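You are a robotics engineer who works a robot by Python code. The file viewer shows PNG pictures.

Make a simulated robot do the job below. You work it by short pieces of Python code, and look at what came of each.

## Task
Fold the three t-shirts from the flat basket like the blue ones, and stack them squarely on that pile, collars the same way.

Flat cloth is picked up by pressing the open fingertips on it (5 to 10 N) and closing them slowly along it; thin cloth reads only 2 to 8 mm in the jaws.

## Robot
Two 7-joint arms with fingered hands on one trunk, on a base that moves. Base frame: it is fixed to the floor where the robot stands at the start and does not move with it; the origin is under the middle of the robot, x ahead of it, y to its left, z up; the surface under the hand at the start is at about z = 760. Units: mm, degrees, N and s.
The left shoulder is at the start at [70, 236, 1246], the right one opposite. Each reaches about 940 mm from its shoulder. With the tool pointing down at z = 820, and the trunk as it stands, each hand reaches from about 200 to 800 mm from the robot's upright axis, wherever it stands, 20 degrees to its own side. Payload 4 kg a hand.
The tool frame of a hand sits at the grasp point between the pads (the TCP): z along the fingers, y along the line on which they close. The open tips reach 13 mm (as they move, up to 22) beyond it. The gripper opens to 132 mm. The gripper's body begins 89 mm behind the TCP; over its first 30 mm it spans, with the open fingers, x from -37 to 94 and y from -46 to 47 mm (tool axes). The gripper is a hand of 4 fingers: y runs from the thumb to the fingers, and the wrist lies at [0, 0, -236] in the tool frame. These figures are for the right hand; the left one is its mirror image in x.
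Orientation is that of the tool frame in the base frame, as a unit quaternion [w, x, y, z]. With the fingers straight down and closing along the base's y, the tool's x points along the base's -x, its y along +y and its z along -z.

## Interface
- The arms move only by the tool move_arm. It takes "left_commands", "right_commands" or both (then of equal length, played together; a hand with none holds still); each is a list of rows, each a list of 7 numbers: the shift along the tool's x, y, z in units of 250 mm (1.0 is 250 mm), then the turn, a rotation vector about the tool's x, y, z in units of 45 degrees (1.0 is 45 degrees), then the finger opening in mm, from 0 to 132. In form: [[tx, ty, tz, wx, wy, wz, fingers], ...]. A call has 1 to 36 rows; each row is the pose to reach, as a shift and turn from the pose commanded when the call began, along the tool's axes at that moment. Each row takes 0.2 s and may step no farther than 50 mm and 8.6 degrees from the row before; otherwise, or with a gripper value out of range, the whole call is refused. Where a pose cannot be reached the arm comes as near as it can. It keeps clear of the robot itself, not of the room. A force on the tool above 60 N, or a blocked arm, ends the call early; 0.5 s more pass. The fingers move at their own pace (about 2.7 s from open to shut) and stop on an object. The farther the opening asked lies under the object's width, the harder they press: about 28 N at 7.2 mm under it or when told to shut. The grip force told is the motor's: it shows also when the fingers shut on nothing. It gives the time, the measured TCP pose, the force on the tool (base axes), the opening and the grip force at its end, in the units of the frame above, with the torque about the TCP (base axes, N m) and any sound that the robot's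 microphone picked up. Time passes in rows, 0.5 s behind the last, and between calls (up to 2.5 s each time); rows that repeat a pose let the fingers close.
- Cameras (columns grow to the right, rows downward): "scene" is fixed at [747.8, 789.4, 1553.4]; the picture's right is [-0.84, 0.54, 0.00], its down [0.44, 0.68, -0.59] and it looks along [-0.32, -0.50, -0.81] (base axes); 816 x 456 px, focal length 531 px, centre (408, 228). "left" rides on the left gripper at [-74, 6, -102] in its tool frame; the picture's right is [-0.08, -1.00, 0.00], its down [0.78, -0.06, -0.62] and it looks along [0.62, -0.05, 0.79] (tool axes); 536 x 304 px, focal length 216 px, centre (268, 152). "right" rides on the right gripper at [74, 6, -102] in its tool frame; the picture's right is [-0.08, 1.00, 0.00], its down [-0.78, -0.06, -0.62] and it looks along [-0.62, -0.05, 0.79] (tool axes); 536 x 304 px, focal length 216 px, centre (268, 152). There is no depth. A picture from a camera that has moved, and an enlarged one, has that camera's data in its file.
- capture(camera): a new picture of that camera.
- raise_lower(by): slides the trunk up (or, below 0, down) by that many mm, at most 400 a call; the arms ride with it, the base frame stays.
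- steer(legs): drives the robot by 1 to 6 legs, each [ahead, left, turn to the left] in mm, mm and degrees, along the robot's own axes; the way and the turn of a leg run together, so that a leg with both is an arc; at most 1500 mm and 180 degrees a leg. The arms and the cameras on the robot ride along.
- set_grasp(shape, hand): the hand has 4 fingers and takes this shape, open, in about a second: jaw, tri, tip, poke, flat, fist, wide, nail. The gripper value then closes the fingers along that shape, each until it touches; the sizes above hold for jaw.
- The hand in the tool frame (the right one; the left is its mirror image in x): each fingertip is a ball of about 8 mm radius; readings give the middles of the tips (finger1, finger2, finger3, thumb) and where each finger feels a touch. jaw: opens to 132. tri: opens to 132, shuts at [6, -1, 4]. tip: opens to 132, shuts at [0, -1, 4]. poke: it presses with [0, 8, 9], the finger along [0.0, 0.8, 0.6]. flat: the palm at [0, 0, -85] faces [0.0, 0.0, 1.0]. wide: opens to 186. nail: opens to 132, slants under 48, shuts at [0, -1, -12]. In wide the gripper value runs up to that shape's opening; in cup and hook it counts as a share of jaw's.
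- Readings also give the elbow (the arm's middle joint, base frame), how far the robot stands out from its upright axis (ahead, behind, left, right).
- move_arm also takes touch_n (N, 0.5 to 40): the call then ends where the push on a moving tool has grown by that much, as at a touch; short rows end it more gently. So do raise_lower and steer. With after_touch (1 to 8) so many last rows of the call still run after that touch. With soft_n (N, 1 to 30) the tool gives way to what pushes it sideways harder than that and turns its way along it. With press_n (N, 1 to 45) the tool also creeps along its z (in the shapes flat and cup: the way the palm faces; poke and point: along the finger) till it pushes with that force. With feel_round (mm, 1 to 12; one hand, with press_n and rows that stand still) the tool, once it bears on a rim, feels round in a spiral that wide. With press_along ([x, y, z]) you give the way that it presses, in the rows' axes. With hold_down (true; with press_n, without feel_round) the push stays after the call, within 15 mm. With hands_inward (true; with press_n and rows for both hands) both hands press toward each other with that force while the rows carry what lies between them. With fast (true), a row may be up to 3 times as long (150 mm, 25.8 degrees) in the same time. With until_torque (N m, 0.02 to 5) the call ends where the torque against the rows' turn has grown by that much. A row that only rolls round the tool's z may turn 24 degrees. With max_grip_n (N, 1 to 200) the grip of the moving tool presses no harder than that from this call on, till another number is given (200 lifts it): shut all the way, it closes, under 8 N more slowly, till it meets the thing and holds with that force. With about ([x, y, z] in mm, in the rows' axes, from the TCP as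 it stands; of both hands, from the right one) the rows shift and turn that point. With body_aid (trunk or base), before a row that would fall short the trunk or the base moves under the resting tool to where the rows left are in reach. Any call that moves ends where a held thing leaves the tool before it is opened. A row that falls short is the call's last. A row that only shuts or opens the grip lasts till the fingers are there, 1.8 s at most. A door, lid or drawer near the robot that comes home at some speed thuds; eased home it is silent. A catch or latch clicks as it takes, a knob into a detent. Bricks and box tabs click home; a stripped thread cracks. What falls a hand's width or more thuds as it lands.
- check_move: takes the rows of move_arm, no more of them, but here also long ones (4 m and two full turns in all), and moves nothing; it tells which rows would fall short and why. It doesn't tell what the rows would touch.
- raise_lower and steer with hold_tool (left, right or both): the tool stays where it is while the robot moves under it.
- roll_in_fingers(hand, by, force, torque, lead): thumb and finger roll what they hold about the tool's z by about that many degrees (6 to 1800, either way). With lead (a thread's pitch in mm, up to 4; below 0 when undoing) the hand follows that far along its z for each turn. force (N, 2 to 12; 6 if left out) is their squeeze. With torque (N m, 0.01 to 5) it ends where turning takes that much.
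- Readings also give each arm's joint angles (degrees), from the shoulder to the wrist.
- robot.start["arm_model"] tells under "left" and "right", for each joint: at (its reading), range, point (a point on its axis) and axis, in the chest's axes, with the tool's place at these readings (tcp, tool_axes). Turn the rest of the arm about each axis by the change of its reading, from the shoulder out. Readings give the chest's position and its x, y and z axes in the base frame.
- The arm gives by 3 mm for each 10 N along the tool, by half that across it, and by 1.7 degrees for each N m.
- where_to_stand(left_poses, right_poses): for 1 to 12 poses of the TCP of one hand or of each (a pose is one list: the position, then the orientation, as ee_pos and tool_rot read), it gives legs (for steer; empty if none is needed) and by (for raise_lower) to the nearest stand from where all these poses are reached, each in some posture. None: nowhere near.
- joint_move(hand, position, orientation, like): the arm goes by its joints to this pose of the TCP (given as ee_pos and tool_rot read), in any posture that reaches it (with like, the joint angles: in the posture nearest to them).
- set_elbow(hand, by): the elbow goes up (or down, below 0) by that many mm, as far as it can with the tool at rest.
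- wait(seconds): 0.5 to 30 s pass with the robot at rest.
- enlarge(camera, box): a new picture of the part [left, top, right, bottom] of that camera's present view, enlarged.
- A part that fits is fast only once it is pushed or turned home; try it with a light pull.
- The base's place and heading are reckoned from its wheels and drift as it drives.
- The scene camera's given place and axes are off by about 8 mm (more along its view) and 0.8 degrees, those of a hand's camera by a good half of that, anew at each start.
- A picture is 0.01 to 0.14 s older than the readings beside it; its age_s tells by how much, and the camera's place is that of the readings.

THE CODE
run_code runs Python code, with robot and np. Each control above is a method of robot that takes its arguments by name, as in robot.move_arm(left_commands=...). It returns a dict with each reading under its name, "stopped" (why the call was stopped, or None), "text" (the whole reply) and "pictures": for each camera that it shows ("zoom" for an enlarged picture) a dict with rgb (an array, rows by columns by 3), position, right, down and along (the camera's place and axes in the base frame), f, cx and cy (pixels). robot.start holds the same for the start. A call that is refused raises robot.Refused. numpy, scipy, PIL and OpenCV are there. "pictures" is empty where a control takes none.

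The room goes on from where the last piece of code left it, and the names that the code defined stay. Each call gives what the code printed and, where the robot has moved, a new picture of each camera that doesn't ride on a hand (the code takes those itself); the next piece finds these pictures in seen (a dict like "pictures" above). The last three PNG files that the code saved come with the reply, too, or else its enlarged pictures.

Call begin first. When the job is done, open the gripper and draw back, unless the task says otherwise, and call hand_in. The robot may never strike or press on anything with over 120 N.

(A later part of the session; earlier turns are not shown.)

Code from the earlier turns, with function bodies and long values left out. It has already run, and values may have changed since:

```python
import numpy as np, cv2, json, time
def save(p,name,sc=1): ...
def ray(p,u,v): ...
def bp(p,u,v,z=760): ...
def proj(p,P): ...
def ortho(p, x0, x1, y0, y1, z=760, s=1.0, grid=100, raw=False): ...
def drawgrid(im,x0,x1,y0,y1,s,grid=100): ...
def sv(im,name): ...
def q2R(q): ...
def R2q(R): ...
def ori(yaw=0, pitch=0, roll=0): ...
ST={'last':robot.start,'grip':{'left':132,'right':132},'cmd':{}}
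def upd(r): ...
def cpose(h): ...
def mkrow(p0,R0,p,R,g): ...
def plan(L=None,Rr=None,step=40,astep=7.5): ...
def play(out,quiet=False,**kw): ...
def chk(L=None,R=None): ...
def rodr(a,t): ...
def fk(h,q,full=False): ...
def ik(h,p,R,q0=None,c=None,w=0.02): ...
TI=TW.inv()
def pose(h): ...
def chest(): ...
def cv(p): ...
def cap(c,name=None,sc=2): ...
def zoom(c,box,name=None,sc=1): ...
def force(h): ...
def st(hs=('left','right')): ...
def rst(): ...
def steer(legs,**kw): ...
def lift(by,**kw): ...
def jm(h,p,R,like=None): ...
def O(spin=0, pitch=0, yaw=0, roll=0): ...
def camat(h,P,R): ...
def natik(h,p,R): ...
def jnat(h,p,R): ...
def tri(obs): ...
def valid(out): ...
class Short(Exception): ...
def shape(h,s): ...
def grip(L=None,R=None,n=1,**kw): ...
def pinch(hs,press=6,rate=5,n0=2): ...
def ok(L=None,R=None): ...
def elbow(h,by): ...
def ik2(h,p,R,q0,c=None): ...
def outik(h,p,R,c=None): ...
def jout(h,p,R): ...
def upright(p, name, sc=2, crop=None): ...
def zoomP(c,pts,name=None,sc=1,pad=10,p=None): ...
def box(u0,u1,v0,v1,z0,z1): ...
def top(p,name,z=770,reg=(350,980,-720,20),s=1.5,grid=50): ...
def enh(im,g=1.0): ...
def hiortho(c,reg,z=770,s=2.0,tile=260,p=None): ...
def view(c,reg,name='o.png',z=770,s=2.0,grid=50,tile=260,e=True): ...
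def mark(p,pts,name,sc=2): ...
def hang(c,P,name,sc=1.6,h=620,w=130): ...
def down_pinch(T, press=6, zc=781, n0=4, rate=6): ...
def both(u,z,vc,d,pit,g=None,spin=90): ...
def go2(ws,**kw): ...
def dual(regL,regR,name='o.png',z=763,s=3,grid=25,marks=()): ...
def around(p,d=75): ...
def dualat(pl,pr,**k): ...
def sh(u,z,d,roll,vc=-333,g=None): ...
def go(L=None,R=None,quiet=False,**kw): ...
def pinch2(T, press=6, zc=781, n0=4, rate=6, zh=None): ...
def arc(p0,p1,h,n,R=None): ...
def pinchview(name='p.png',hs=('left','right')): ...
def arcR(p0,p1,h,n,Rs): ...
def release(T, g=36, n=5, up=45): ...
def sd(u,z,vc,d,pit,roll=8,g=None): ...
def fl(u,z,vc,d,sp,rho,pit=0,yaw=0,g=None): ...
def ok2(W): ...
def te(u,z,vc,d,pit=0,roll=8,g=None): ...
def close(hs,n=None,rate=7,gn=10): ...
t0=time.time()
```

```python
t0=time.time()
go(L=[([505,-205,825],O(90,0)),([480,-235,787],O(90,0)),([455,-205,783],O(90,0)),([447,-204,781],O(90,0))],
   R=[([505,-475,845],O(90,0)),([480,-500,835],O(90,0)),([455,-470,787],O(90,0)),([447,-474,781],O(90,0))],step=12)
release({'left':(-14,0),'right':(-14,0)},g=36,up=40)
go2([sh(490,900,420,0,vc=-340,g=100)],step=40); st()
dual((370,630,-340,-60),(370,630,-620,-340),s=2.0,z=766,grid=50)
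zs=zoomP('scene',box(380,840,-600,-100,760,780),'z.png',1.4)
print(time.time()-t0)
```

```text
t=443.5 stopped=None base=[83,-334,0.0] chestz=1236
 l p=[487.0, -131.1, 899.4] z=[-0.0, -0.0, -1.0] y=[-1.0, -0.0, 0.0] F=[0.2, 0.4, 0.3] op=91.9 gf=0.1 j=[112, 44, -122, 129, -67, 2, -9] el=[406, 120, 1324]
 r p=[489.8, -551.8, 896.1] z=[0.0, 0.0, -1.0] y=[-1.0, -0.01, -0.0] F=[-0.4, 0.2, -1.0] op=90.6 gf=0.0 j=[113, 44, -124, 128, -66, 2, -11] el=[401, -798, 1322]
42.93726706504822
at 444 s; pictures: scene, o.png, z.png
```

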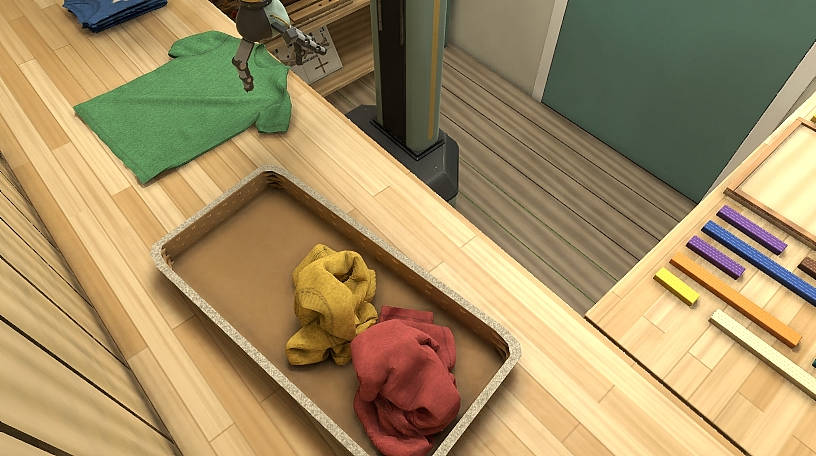

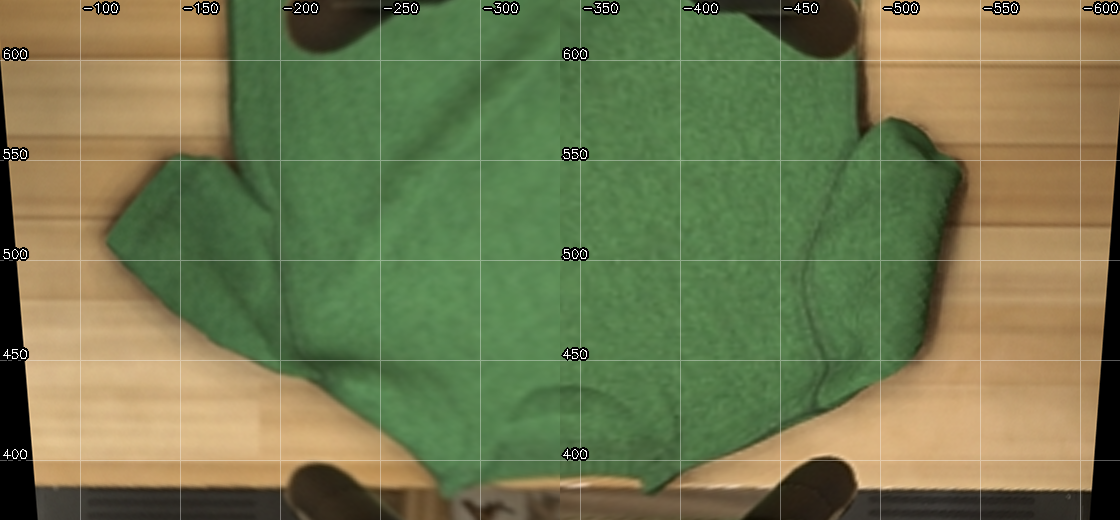

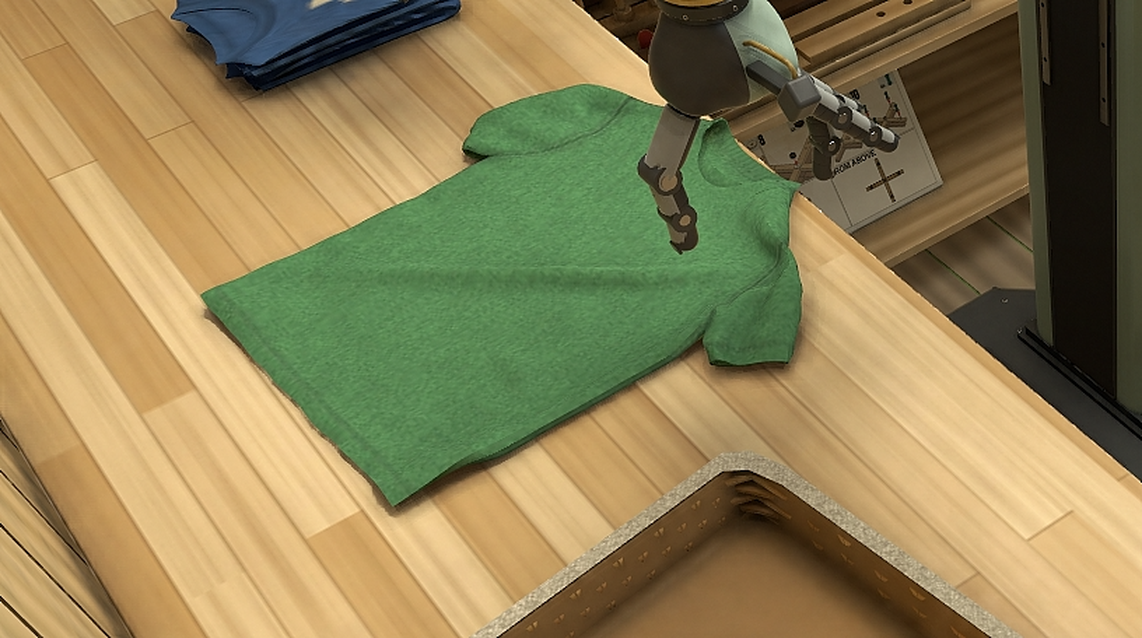

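```python
t0=time.time()
go(L=[([520,-100,930],O(90,0),100)],R=[([450,-400,870],O(40,0),132),([420,-340,830],O(0,0),132)],step=45)
go(R=[([440,-340,830],O(0,20),132)]) if ok(R=[([440,-340,830],O(0,20),132)])=='ok' else None
st(['right'])
z=zoomP('right',box(375,480,-410,-270,765,765)); sv(cv2.resize(cv2.rotate(enh(z['rgb']),cv2.ROTATE_180),None,fx=2,fy=2,interpolation=cv2.INTER_CUBIC),'right.png')
zs=zoomP('scene',box(375,480,-410,-270,765,770),pad=3); sv(cv2.resize(enh(zs['rgb']),None,fx=1.3,fy=1.3,interpolation=cv2.INTER_CUBIC),'z.png')
print(time.time()-t0)
```

```text
t=447.7 stopped=None base=[83,-334,0.0] chestz=1236
 r p=[439.1, -339.9, 825.9] z=[-0.34, -0.01, -0.94] y=[0.0, 1.0, -0.01] F=[-1.0, 0.5, -0.4] op=132.0 gf=0.0 j=[90, 10, -110, 101, -70, 16, 90] el=[497, -601, 1224]
9.57610535621643
at 448 s; pictures: scene, right.png, z.png
```

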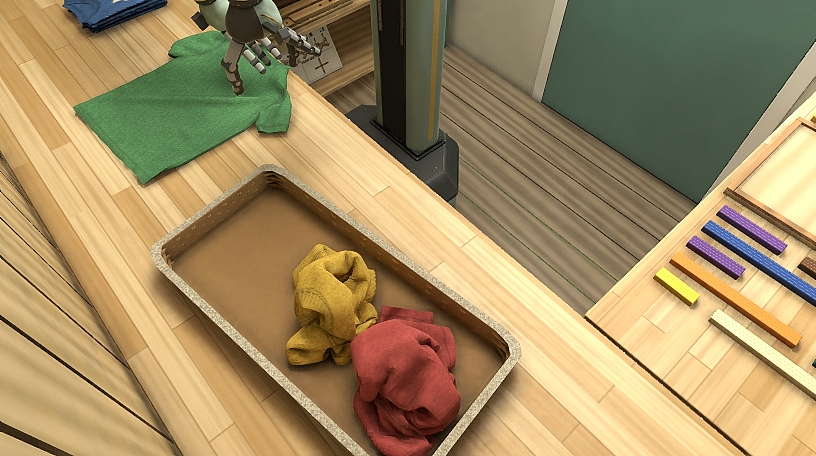

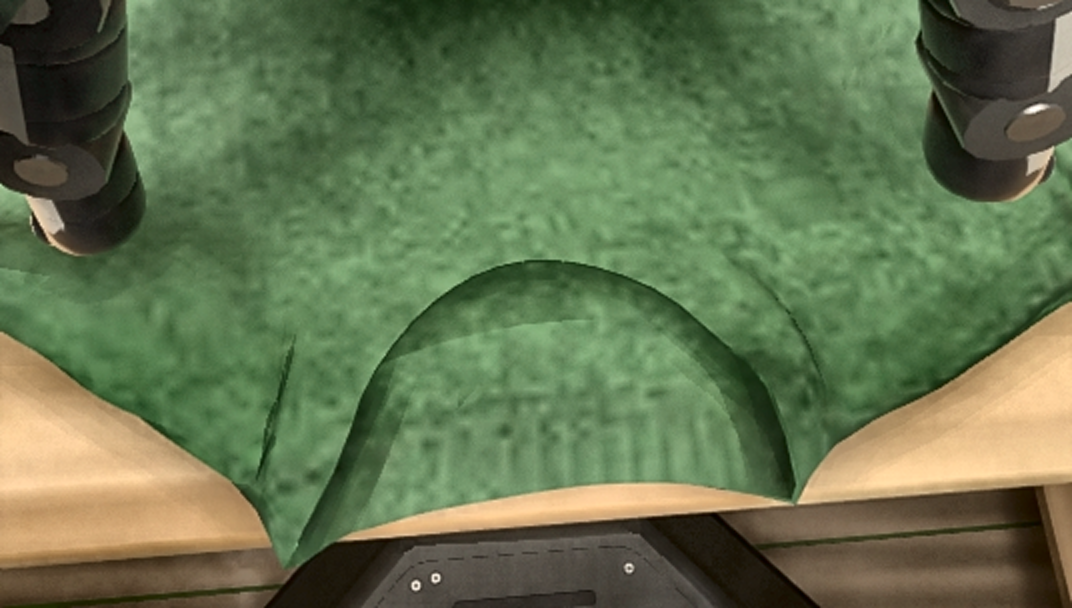

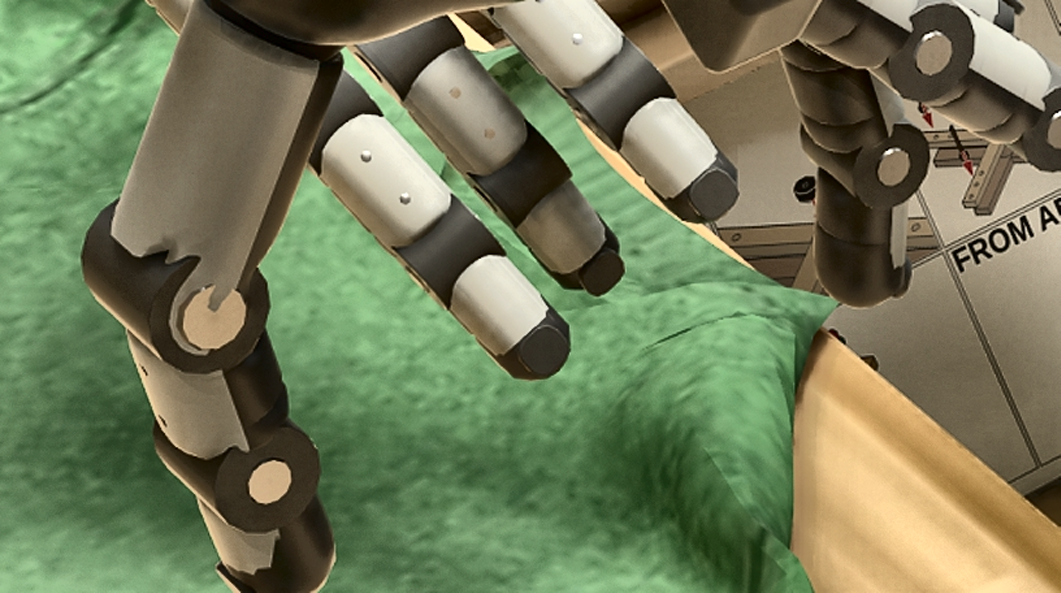

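```python
t0=time.time()
go(L=[([650,-200,930],O(180,0),36)],R=[([480,-340,900],O(0,0),36)],step=45)
steer([[30,90,0]])
go(L=[([780,-180,850],O(180,-8),36)],R=[([508,-122,850],O(0,0),36)],step=45); st()
dual((690,890,-290,-90),(430,630,-240,-40),s=2.6,z=765,grid=25)
print(time.time()-t0)
```

```text
t=454.1 stopped=None base=[110,-249,-0.6] chestz=1238
 l p=[782.0, -179.7, 850.1] z=[0.13, 0.0, -0.99] y=[0.0, -1.0, -0.0] F=[-0.5, 0.2, -0.4] op=36.3 gf=0.0 j=[96, 6, -120, 62, -63, 12, 60] el=[529, -5, 1259]
 r p=[507.4, -122.3, 848.9] z=[-0.0, -0.0, -1.0] y=[0.0, 1.0, -0.0] F=[0.7, 0.1, -0.1] op=36.4 gf=0.0 j=[97, -12, -110, 92, -68, 6, 103] el=[515, -386, 1267]
7.316343545913696
at 454 s; pictures: scene, o.png
```

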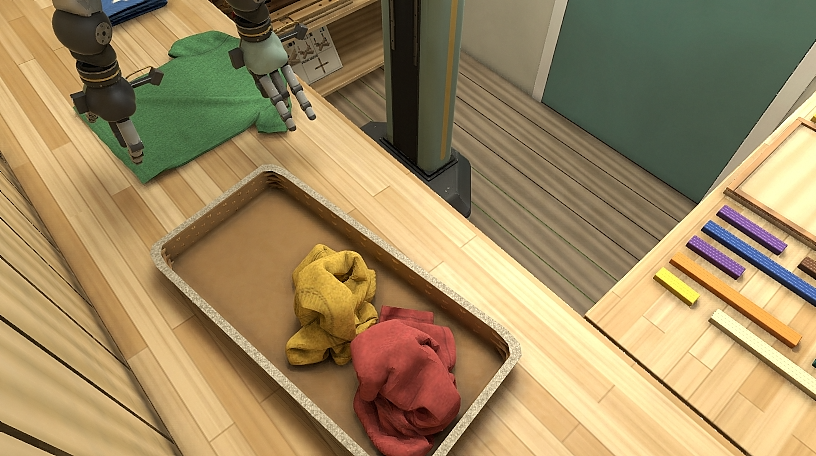

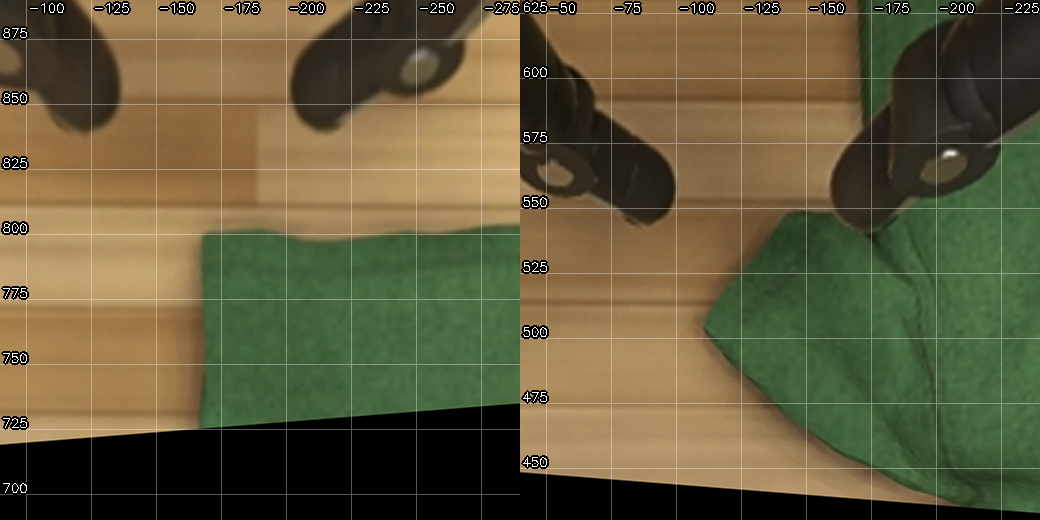

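```python
t0=time.time()
pinch2({'left':([780,-172],O(180,-8),36,(0,-15)),'right':([500,-118],O(0,0),36,(0,-15))},zh=815)
W=dict(L=[([780,-192,810],O(180,-14)),([780,-225,900],O(180,-20)),([780,-230,1070],O(180,-25))],R=[([500,-145,822],O(0,0,0,roll=12)),([500,-205,945],O(0,0,0,roll=25)),([500,-230,1125],O(0,0,0,roll=30))])
print(ok(**W)); go(**W,step=25)
lift(95); st()
zs=zoomP('scene',box(380,840,-400,-100,760,1100),'z.png',1.3)
print(time.time()-t0)
```

```text
left pinched at [ 780.4 -186.8  776.1] op 0.0 F [ 0.6 -0.2  3.5]
right pinched at [ 502.2 -133.6  776.9] op 0.0 F [-1.5 -0.9  5. ]
ok
t=466.2 stopped=None base=[110,-249,-0.6] chestz=1330
 l p=[780.9, -229.1, 1160.4] z=[0.42, -0.0, -0.91] y=[-0.0, -1.0, 0.0] F=[-0.0, -0.8, 0.5] op=0.0 gf=4.2 j=[117, 9, -111, 82, -70, 5, 73] el=[497, 11, 1480]
 r p=[497.3, -231.4, 1217.9] z=[-0.0, 0.5, -0.86] y=[0.0, 0.86, 0.5] F=[-0.3, -0.4, -0.1] op=0.0 gf=10.4 j=[117, 38, -89, 129, -57, 24, 106] el=[438, -673, 1466]
73.81460475921631
at 467 s; pictures: scene, z.png
```

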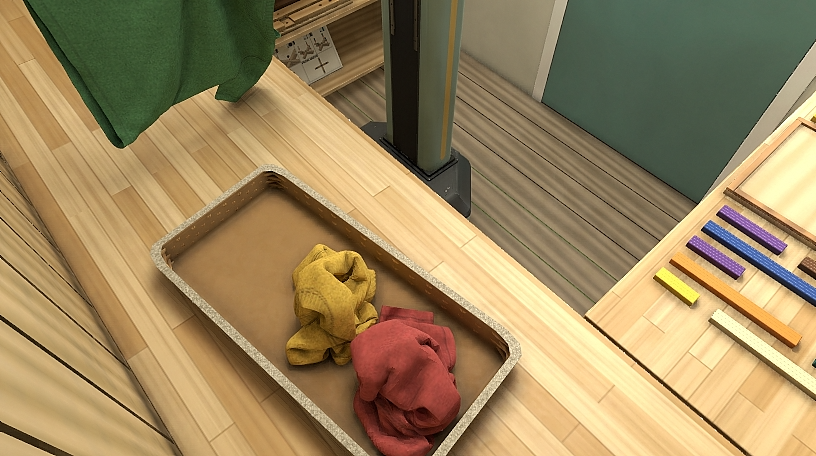

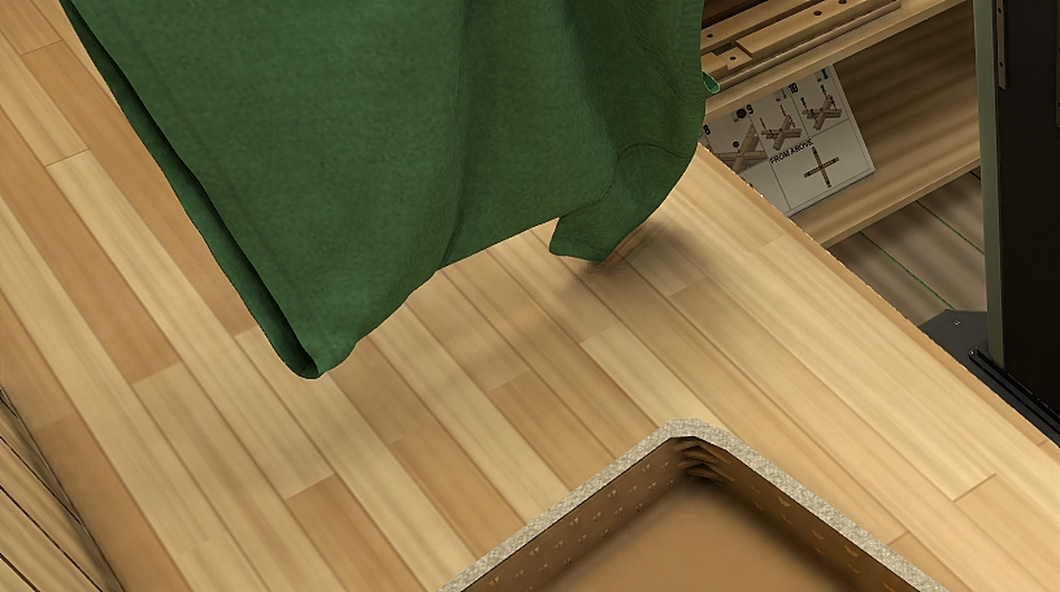

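```python
t0=time.time()
def pg(v,z,dv,dz,pit=-22,rl=0,rr=30): return ([780,v,z],O(180,pit,0,roll=rl)),([498,v+dv,z+dz],O(0,0,0,roll=rr))
go2([pg(-130,1180,0,57)],step=25)
steer([[0,-130,0]],hold_tool='both'); st()
W=[pg(-160,1120,-3,57),pg(-230,1030,-15,54),pg(-330,930,-32,45,rl=-8),pg(-430,835,-48,25,rl=-12,rr=25),pg(-480,795,-56,6,rl=-12,rr=20)]
print(ok2(W))
go2(W,step=22); st()
zs=zoomP('scene',box(380,840,-600,-100,760,780),'z.png',1.4)
print(time.time()-t0)
```

```text
t=472.5 stopped=None base=[108,-378,-0.3] chestz=1330
 l p=[779.0, -128.5, 1181.9] z=[0.38, 0.0, -0.92] y=[0.0, -1.0, -0.0] F=[-0.1, -0.5, -1.0] op=0.0 gf=4.3 j=[123, 38, -116, 91, -71, 8, 53] el=[436, 48, 1479]
 r p=[497.7, -125.8, 1235.6] z=[0.0, 0.5, -0.87] y=[0.0, 0.87, 0.5] F=[0.2, 0.5, -0.3] op=0.0 gf=10.2 j=[119, -2, -88, 98, -56, 20, 113] el=[482, -573, 1499]
ok
t=479.8 stopped=None base=[108,-378,-0.3] chestz=1331
 l p=[779.0, -482.8, 794.2] z=[0.37, -0.2, -0.91] y=[-0.08, -0.98, 0.19] F=[-0.2, -0.2, 0.6] op=0.0 gf=5.0 j=[74, -10, -120, 43, -38, -5, 58] el=[502, -228, 1221]
 r p=[499.0, -536.9, 800.5] z=[0.0, 0.34, -0.94] y=[-0.0, 0.94, 0.34] F=[-0.7, 0.2, 0.1] op=0.0 gf=10.2 j=[79, 48, -125, 112, -34, -11, 53] el=[419, -855, 1268]
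109.32138085365295
at 480 s; pictures: scene, z.png
```

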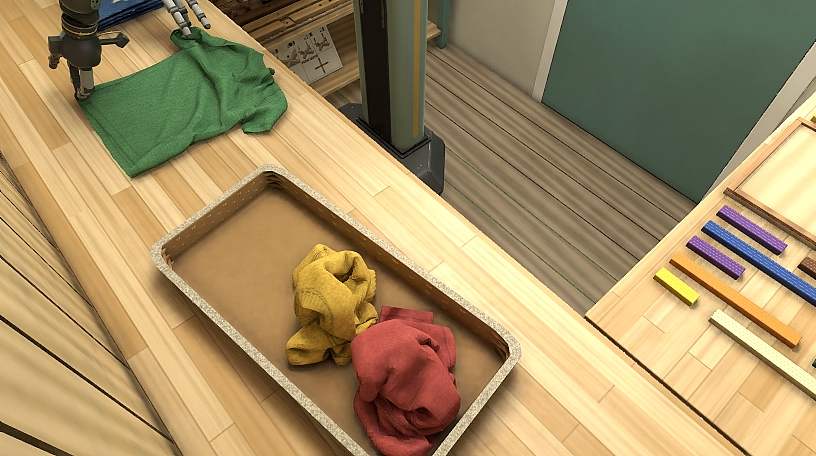

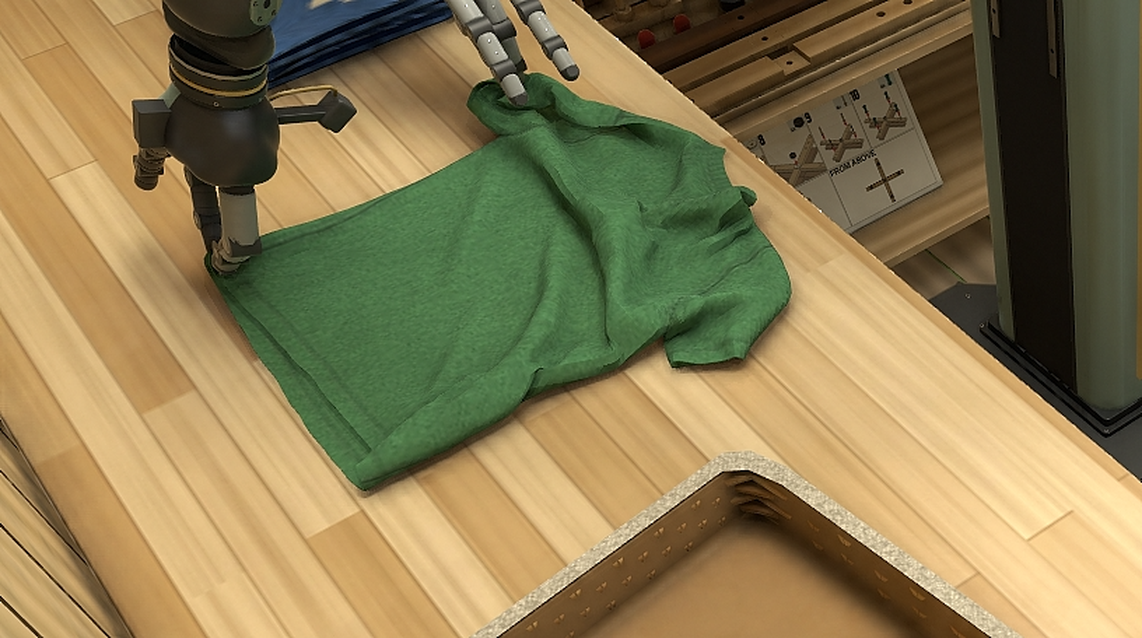

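```python
t0=time.time()
go2([pg(-486,786,-58,2,rl=-12,rr=15)],step=12)
release({'left':(0,-14),'right':(0,-14)})
go(L=[([700,-300,900],O(140,0),60),([480,-180,880],O(90,0),80)],R=[([490,-520,880],O(45,0),60),([480,-500,880],O(90,0),80)],step=45)
steer([[-25,40,0]]); lift(-70); go(L=[([480,-160,880],O(90,0),80)],R=[([480,-520,880],O(90,0),80)]); st()
dual((370,630,-340,-80),(370,630,-600,-340),s=2.1,z=770,grid=25)
print(time.time()-t0)
```

```text
t=492.7 stopped=None base=[83,-335,-0.2] chestz=1265
 l p=[481.6, -159.9, 879.2] z=[0.0, -0.0, -1.0] y=[-1.0, 0.0, 0.0] F=[-0.3, 0.0, -0.3] op=78.2 gf=0.0 j=[101, 40, -119, 127, -67, -6, -5] el=[444, 99, 1308]
 r p=[480.6, -520.1, 878.4] z=[-0.0, -0.0, -1.0] y=[-1.0, -0.0, 0.0] F=[-0.3, 0.1, -0.4] op=78.7 gf=0.1 j=[106, 37, -126, 128, -62, -5, -6] el=[438, -764, 1327]
42.897154331207275
at 493 s; pictures: scene, o.png
```

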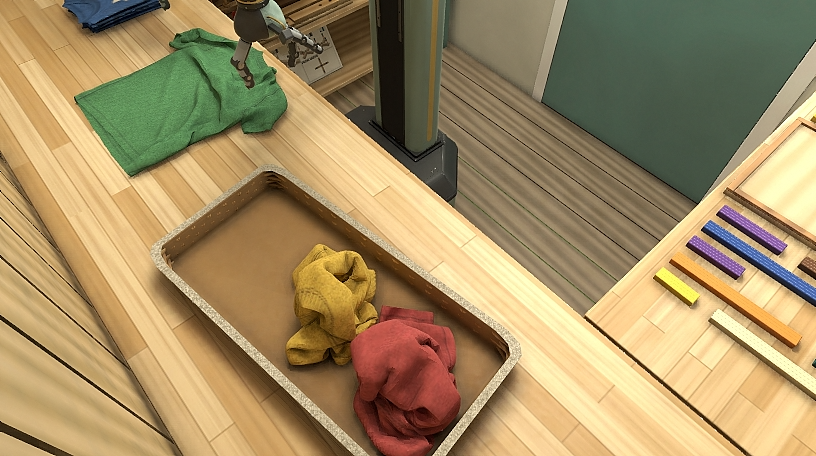

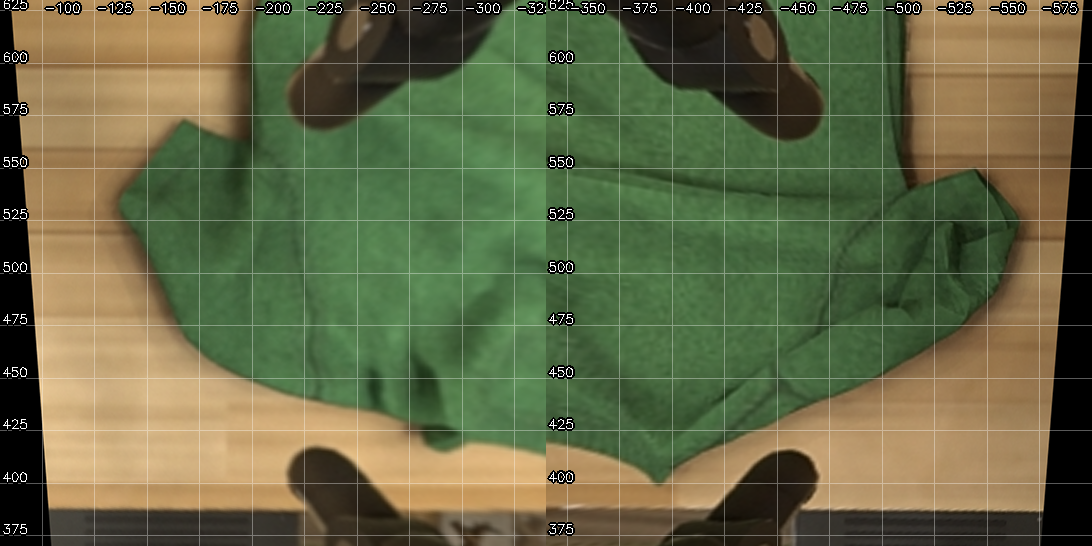

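```python
t0=time.time()
pinch2({'left':([443,-224],O(90,0),34,(14,0)),'right':([442,-471],O(90,0),34,(14,0))},zh=815)
go2([both(460,820,-347,247,0),both(560,1000,-342,247,-10),both(760,1150,-340,247,-35)],step=35)
lift(110)
r=go2([both(760,1260,-340,285,-35)],step=4,touch_n=2.5,quiet=True); st()
zs=zoomP('scene',box(700,820,-560,-150,760,1050),'z.png',1.3)
upright(cap('left'),'left.png',1.2); upright(cap('right'),'right.png',1.2)
print(time.time()-t0)
```

```text
left pinched at [ 459.1 -223.6  776.1] op 0.1 F [1.2 1.  5.2]
right pinched at [ 457.6 -470.7  775.5] op 0.0 F [-0.3  0.   7.8]
t=507.1 stopped=None base=[83,-335,-0.2] chestz=1350
 l p=[759.1, -197.9, 1260.7] z=[0.58, 0.01, -0.82] y=[-0.82, -0.0, -0.58] F=[-0.1, 0.1, -0.8] op=0.1 gf=9.9 j=[129, 28, -114, 99, -68, 0, -19] el=[414, 34, 1542]
 r p=[759.3, -483.3, 1258.8] z=[0.57, 0.0, -0.82] y=[-0.82, 0.0, -0.57] F=[-0.5, 0.4, -0.6] op=0.0 gf=10.6 j=[129, 28, -115, 99, -66, 0, -21] el=[411, -716, 1542]
85.09064388275146
at 508 s; pictures: scene, z.png, left.png, right.png
```

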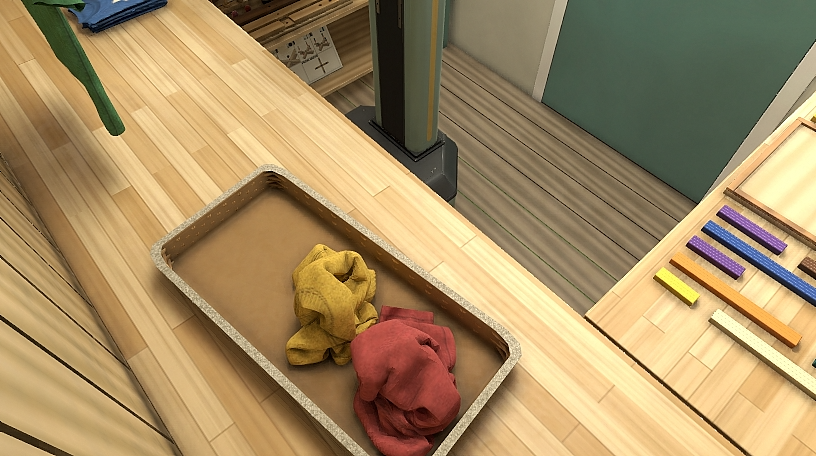

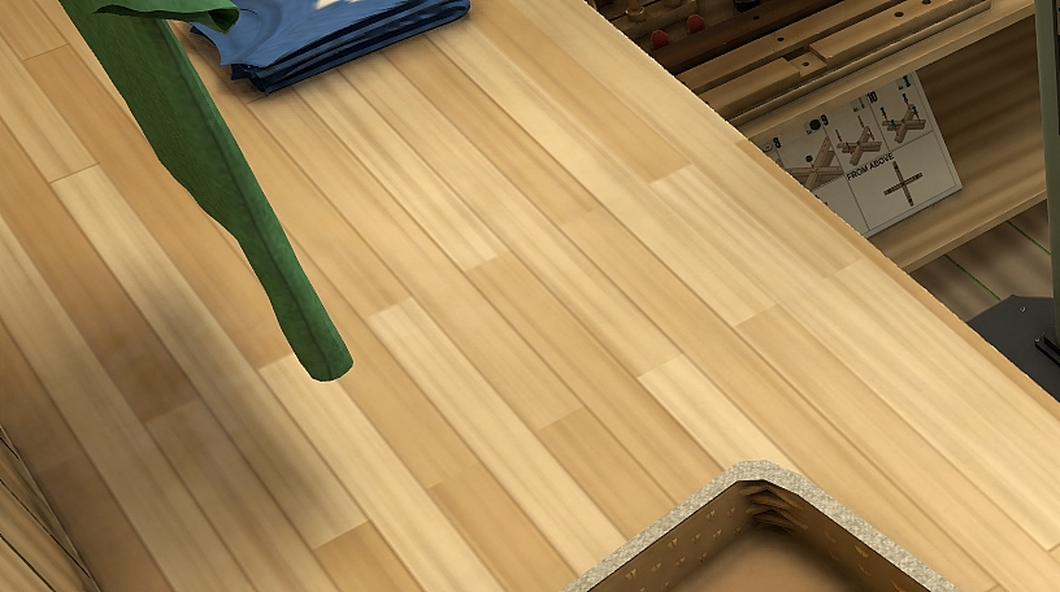

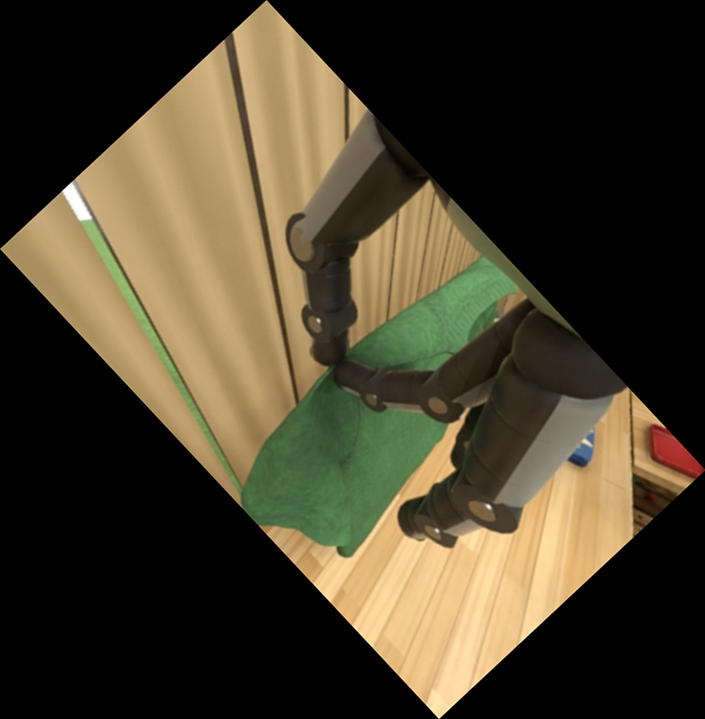

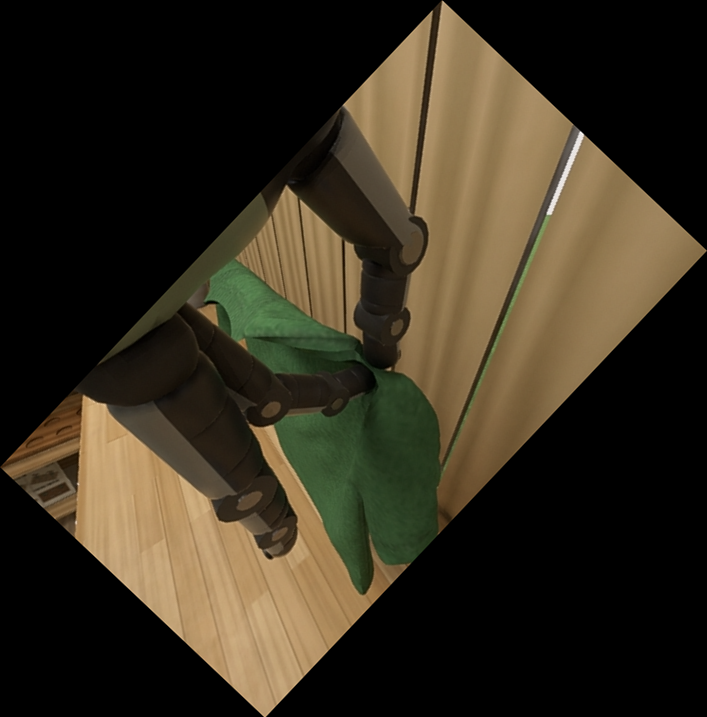

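```python
t0=time.time()
def laydown(d,u_end=452,vc=-340):
    zc=ST['last']['chest position'][2]; dz=1245-zc
    go2([both(885,1160-dz,vc,d,-48)],step=35)
    lift(dz)
    go2([both(850,1085,vc,d,-42),both(750,965,vc,d,-28),both(620,865,vc,d,-10),both(520,825,vc,d,0),both(u_end+15,795,vc,d,0),both(u_end,781,vc,d-3,0)],step=26)
laydown(283)
zs=zoomP('scene',box(380,840,-600,-100,760,780),'z1.png',1.2)
release({'left':(-14,0),'right':(-14,0)},g=36,up=40)
go2([sh(490,900,420,0,vc=-340,g=100)],step=40); st()
dual((370,630,-340,-60),(370,630,-620,-340),s=2.0,z=766,grid=50)
zs=zoomP('scene',box(380,840,-600,-100,760,780),'z.png',1.4)
print(time.time()-t0)
```

```text
t=522.0 stopped=None base=[83,-335,-0.2] chestz=1245
 l p=[488.7, -127.9, 897.0] z=[0.0, 0.0, -1.0] y=[-1.0, 0.0, -0.0] F=[0.2, -0.6, -0.6] op=100.0 gf=0.1 j=[112, 44, -124, 130, -66, 0, -8] el=[416, 122, 1334]
 r p=[490.3, -550.2, 896.6] z=[0.01, -0.0, -1.0] y=[-1.0, 0.01, -0.01] F=[0.4, 0.5, 0.0] op=97.4 gf=0.0 j=[110, 45, -123, 129, -67, 0, -10] el=[410, -796, 1322]
81.57924294471741
at 522 s; pictures: scene, z1.png, o.png, z.png
```

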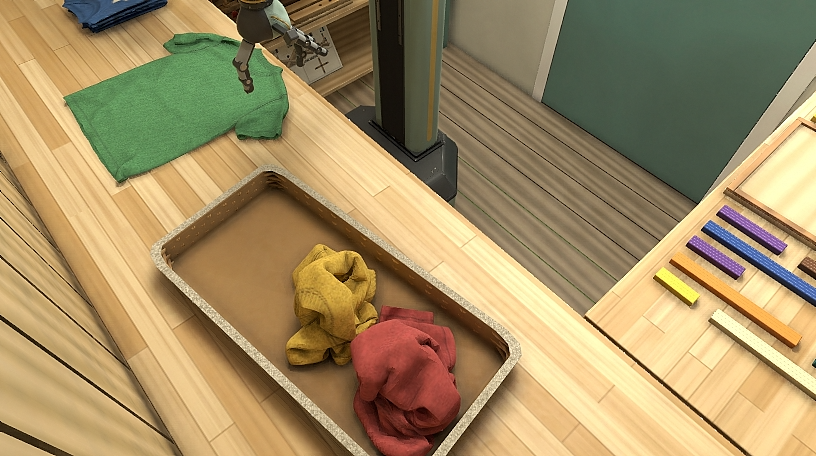

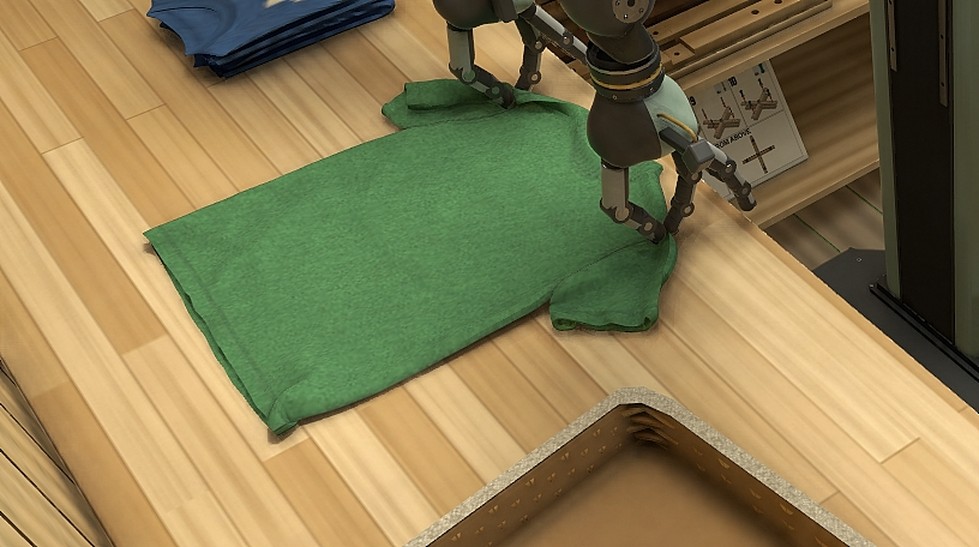

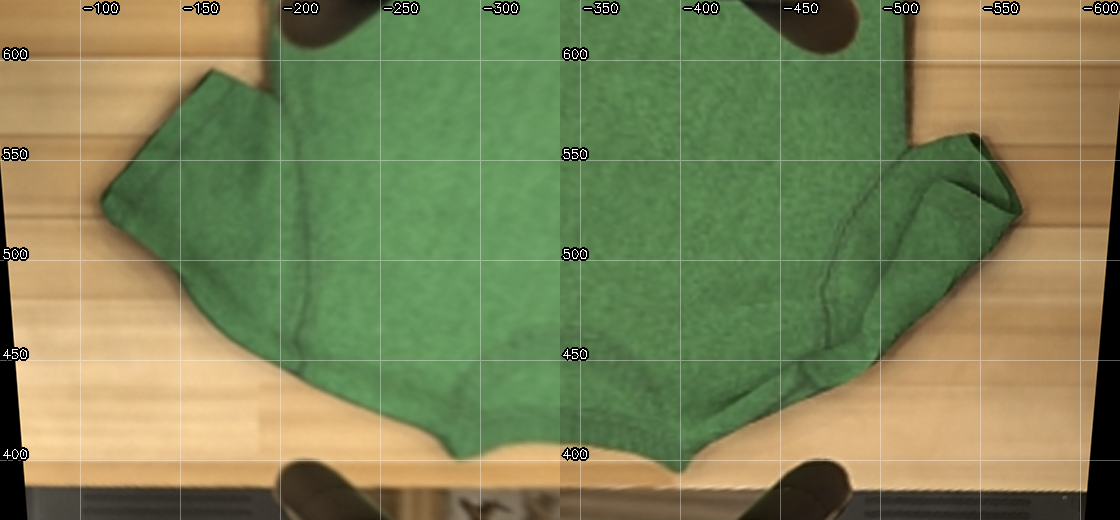

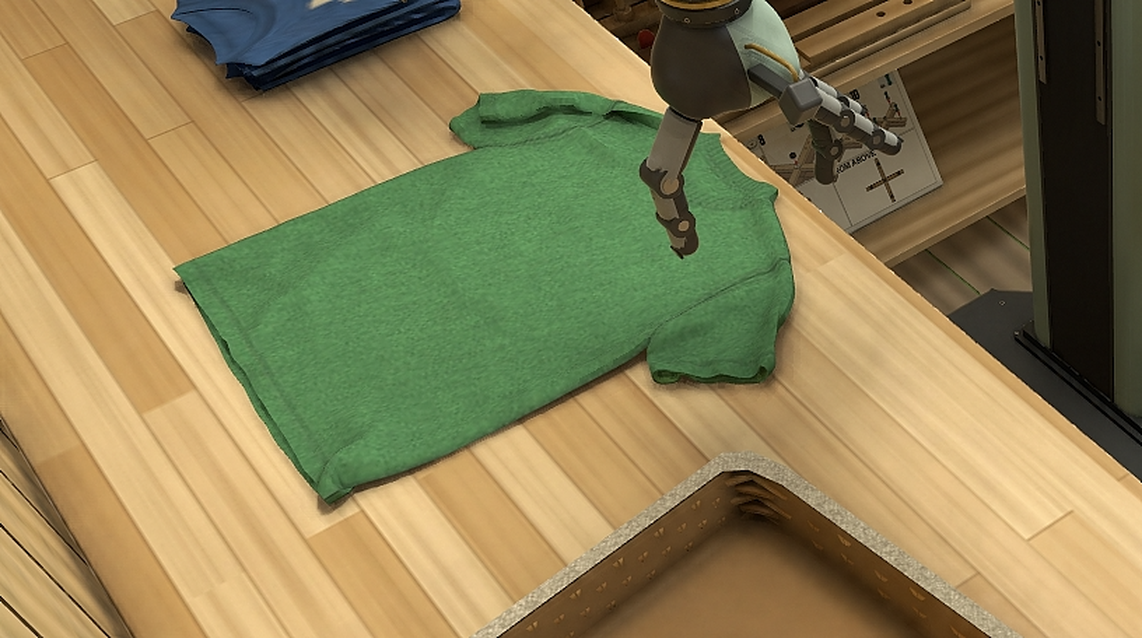

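```python
t0=time.time()
def brush(h,p0,p1,z,spin,tip='thumb',g=80,step=8,z1=None):
    R=O(spin,0); y=R.as_matrix()[:2,1]; off=(g/2+9)*y*(1 if tip=='thumb' else -1)
    a=np.array(p0)+off; b=np.array(p1)+off; k='L' if h=='left' else 'R'
    go(**{k:[([a[0],a[1],z+35],R,g)]},step=45)
    go(**{k:[([a[0],a[1],z+8],R,g),([a[0],a[1],z],R,g)]},step=14)
    go(**{k:[([b[0],b[1],z1 or z],R,g)]},step=step); print('F',np.round(force(h),1))
    go(**{k:[([b[0],b[1],z+40],R,g)]},step=25)
brush('right',(533,-508),(478,-566),779,135)
go(R=[([490,-550,900],O(90,0),100)],step=45)
dual((370,630,-340,-60),(370,630,-620,-340),s=2.0,z=766,grid=50)
print(time.time()-t0)
```

```text
F [-0.5  0.1 -0.1]
44.19356107711792
at 530 s; pictures: scene, o.png
```

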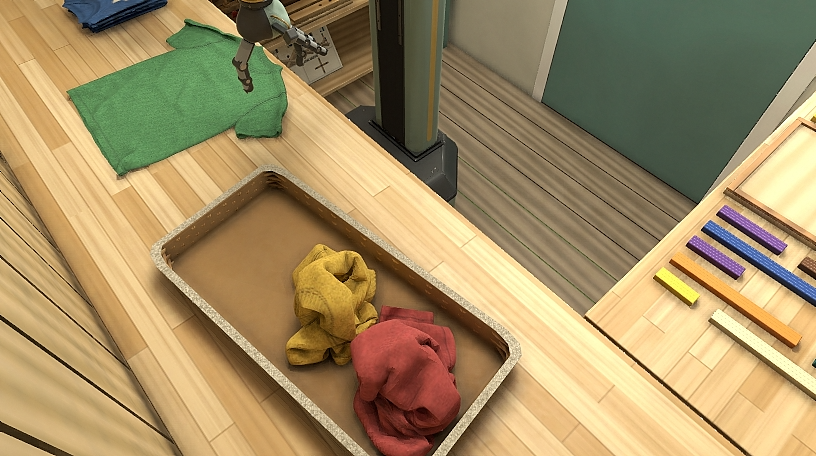

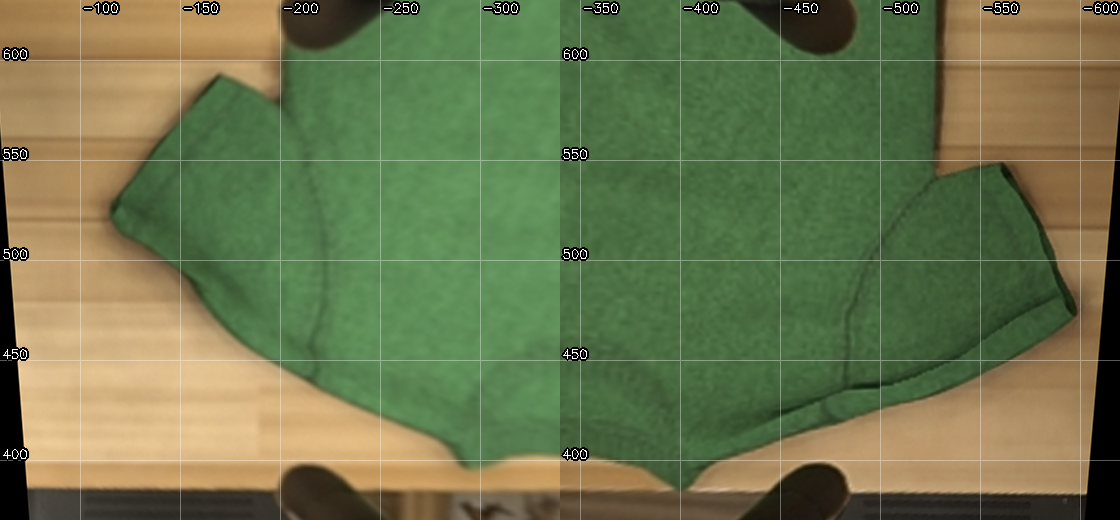

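```python
t0=time.time()
go(L=[([740,-200,900],O(90,0),100)],R=[([730,-560,900],O(90,0),100)],step=45)
dual((620,880,-400,-140),(620,880,-640,-380),s=2.0,z=766,grid=25)
print(time.time()-t0)
```

```text
5.095670461654663
at 533 s; pictures: scene, o.png
```

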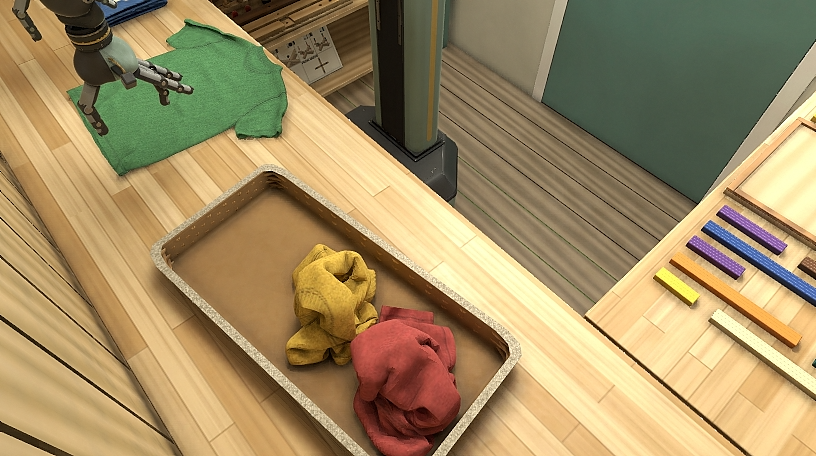

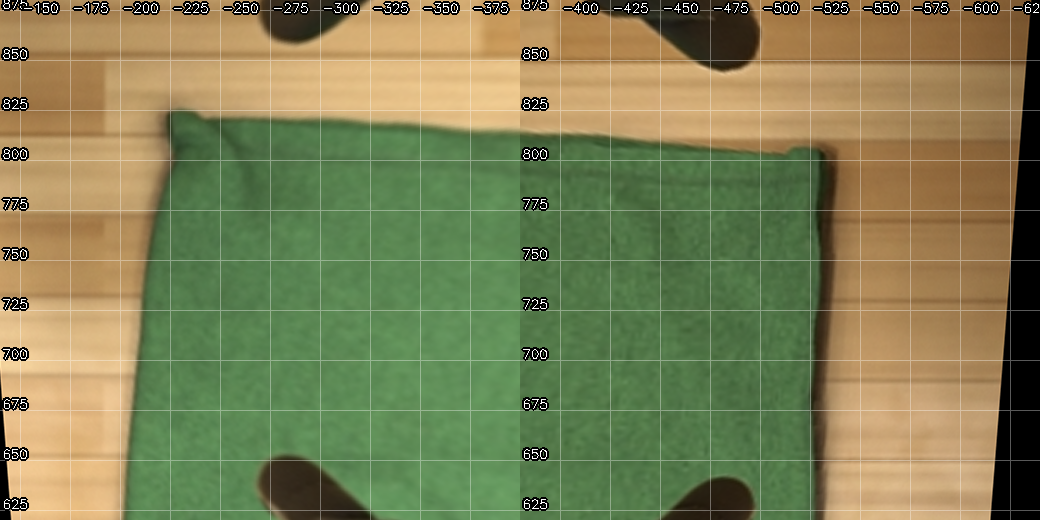

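```python
t0=time.time()
SF={'o':np.array([390,-349.]),'a':-3.6}
def sf(s,t):
    a=np.radians(SF['a']); return SF['o']+s*np.array([np.cos(a),np.sin(a)])+t*np.array([-np.sin(a),np.cos(a)])
def sfi(u,v):
    a=np.radians(SF['a']); d=np.array([u,v])-SF['o']; return np.round([d@[np.cos(a),np.sin(a)],d@[-np.sin(a),np.cos(a)]],1)
def P3(xy,z): return [float(xy[0]),float(xy[1]),float(z)]
def base_to(u,v,hd=0,**kw):
    b=ST['last']['robot x, y, heading']; bb=TI.apply([b[0],b[1],0]); h=np.radians(b[2]-8.7)
    d=np.array([u-bb[0],v-bb[1]]); a=d@[np.cos(h),np.sin(h)]; l=d@[-np.sin(h),np.cos(h)]; t=hd-np.degrees(h)
    legs=[[float(a),float(l),0]] if np.hypot(a,l)>3 else []
    if abs(t)>1.5: legs.append([0,0,float(t)])
    if legs: return steer(legs,**kw)
A=SF['a']
go(L=[([520,-250,900],O(150,0),36)],R=[([740,-480,900],O(20,0),36)],step=45)
base_to(120,-490)
W=dict(L=[(P3(sf(108,-232),850),O(180+A,0),36)],R=[(P3(sf(404,-154),850),O(A,-8),36)])
print(ok(**W)); go(**W,step=45); st()
def dualS(pl,pr,d=90,**k):
    dual(around(pl,d),around(pr,d),marks=(pl,pr),**k)
dualS(sf(108,-232),sf(404,-154),z=765)
print(sf(108,-232),sf(404,-154),time.time()-t0)
```

```text
ok
t=539.9 stopped=None base=[120,-485,-0.4] chestz=1248
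 l p=[484.3, -587.0, 849.4] z=[-0.0, -0.0, -1.0] y=[-0.06, -1.0, 0.0] F=[0.2, 0.3, 0.1] op=37.2 gf=0.0 j=[93, -7, -108, 101, -71, -1, 104] el=[536, -322, 1256]
 r p=[785.0, -530.3, 850.3] z=[0.14, -0.0, -0.99] y=[0.06, 1.0, 0.01] F=[0.7, -0.0, -0.3] op=35.8 gf=0.1 j=[90, 4, -108, 56, -69, 3, 58] el=[538, -719, 1232]
[ 483.21948614 -587.3235771 ] [ 783.53305828 -528.06348607] 10.633297443389893
at 540 s; pictures: scene, o.png
```

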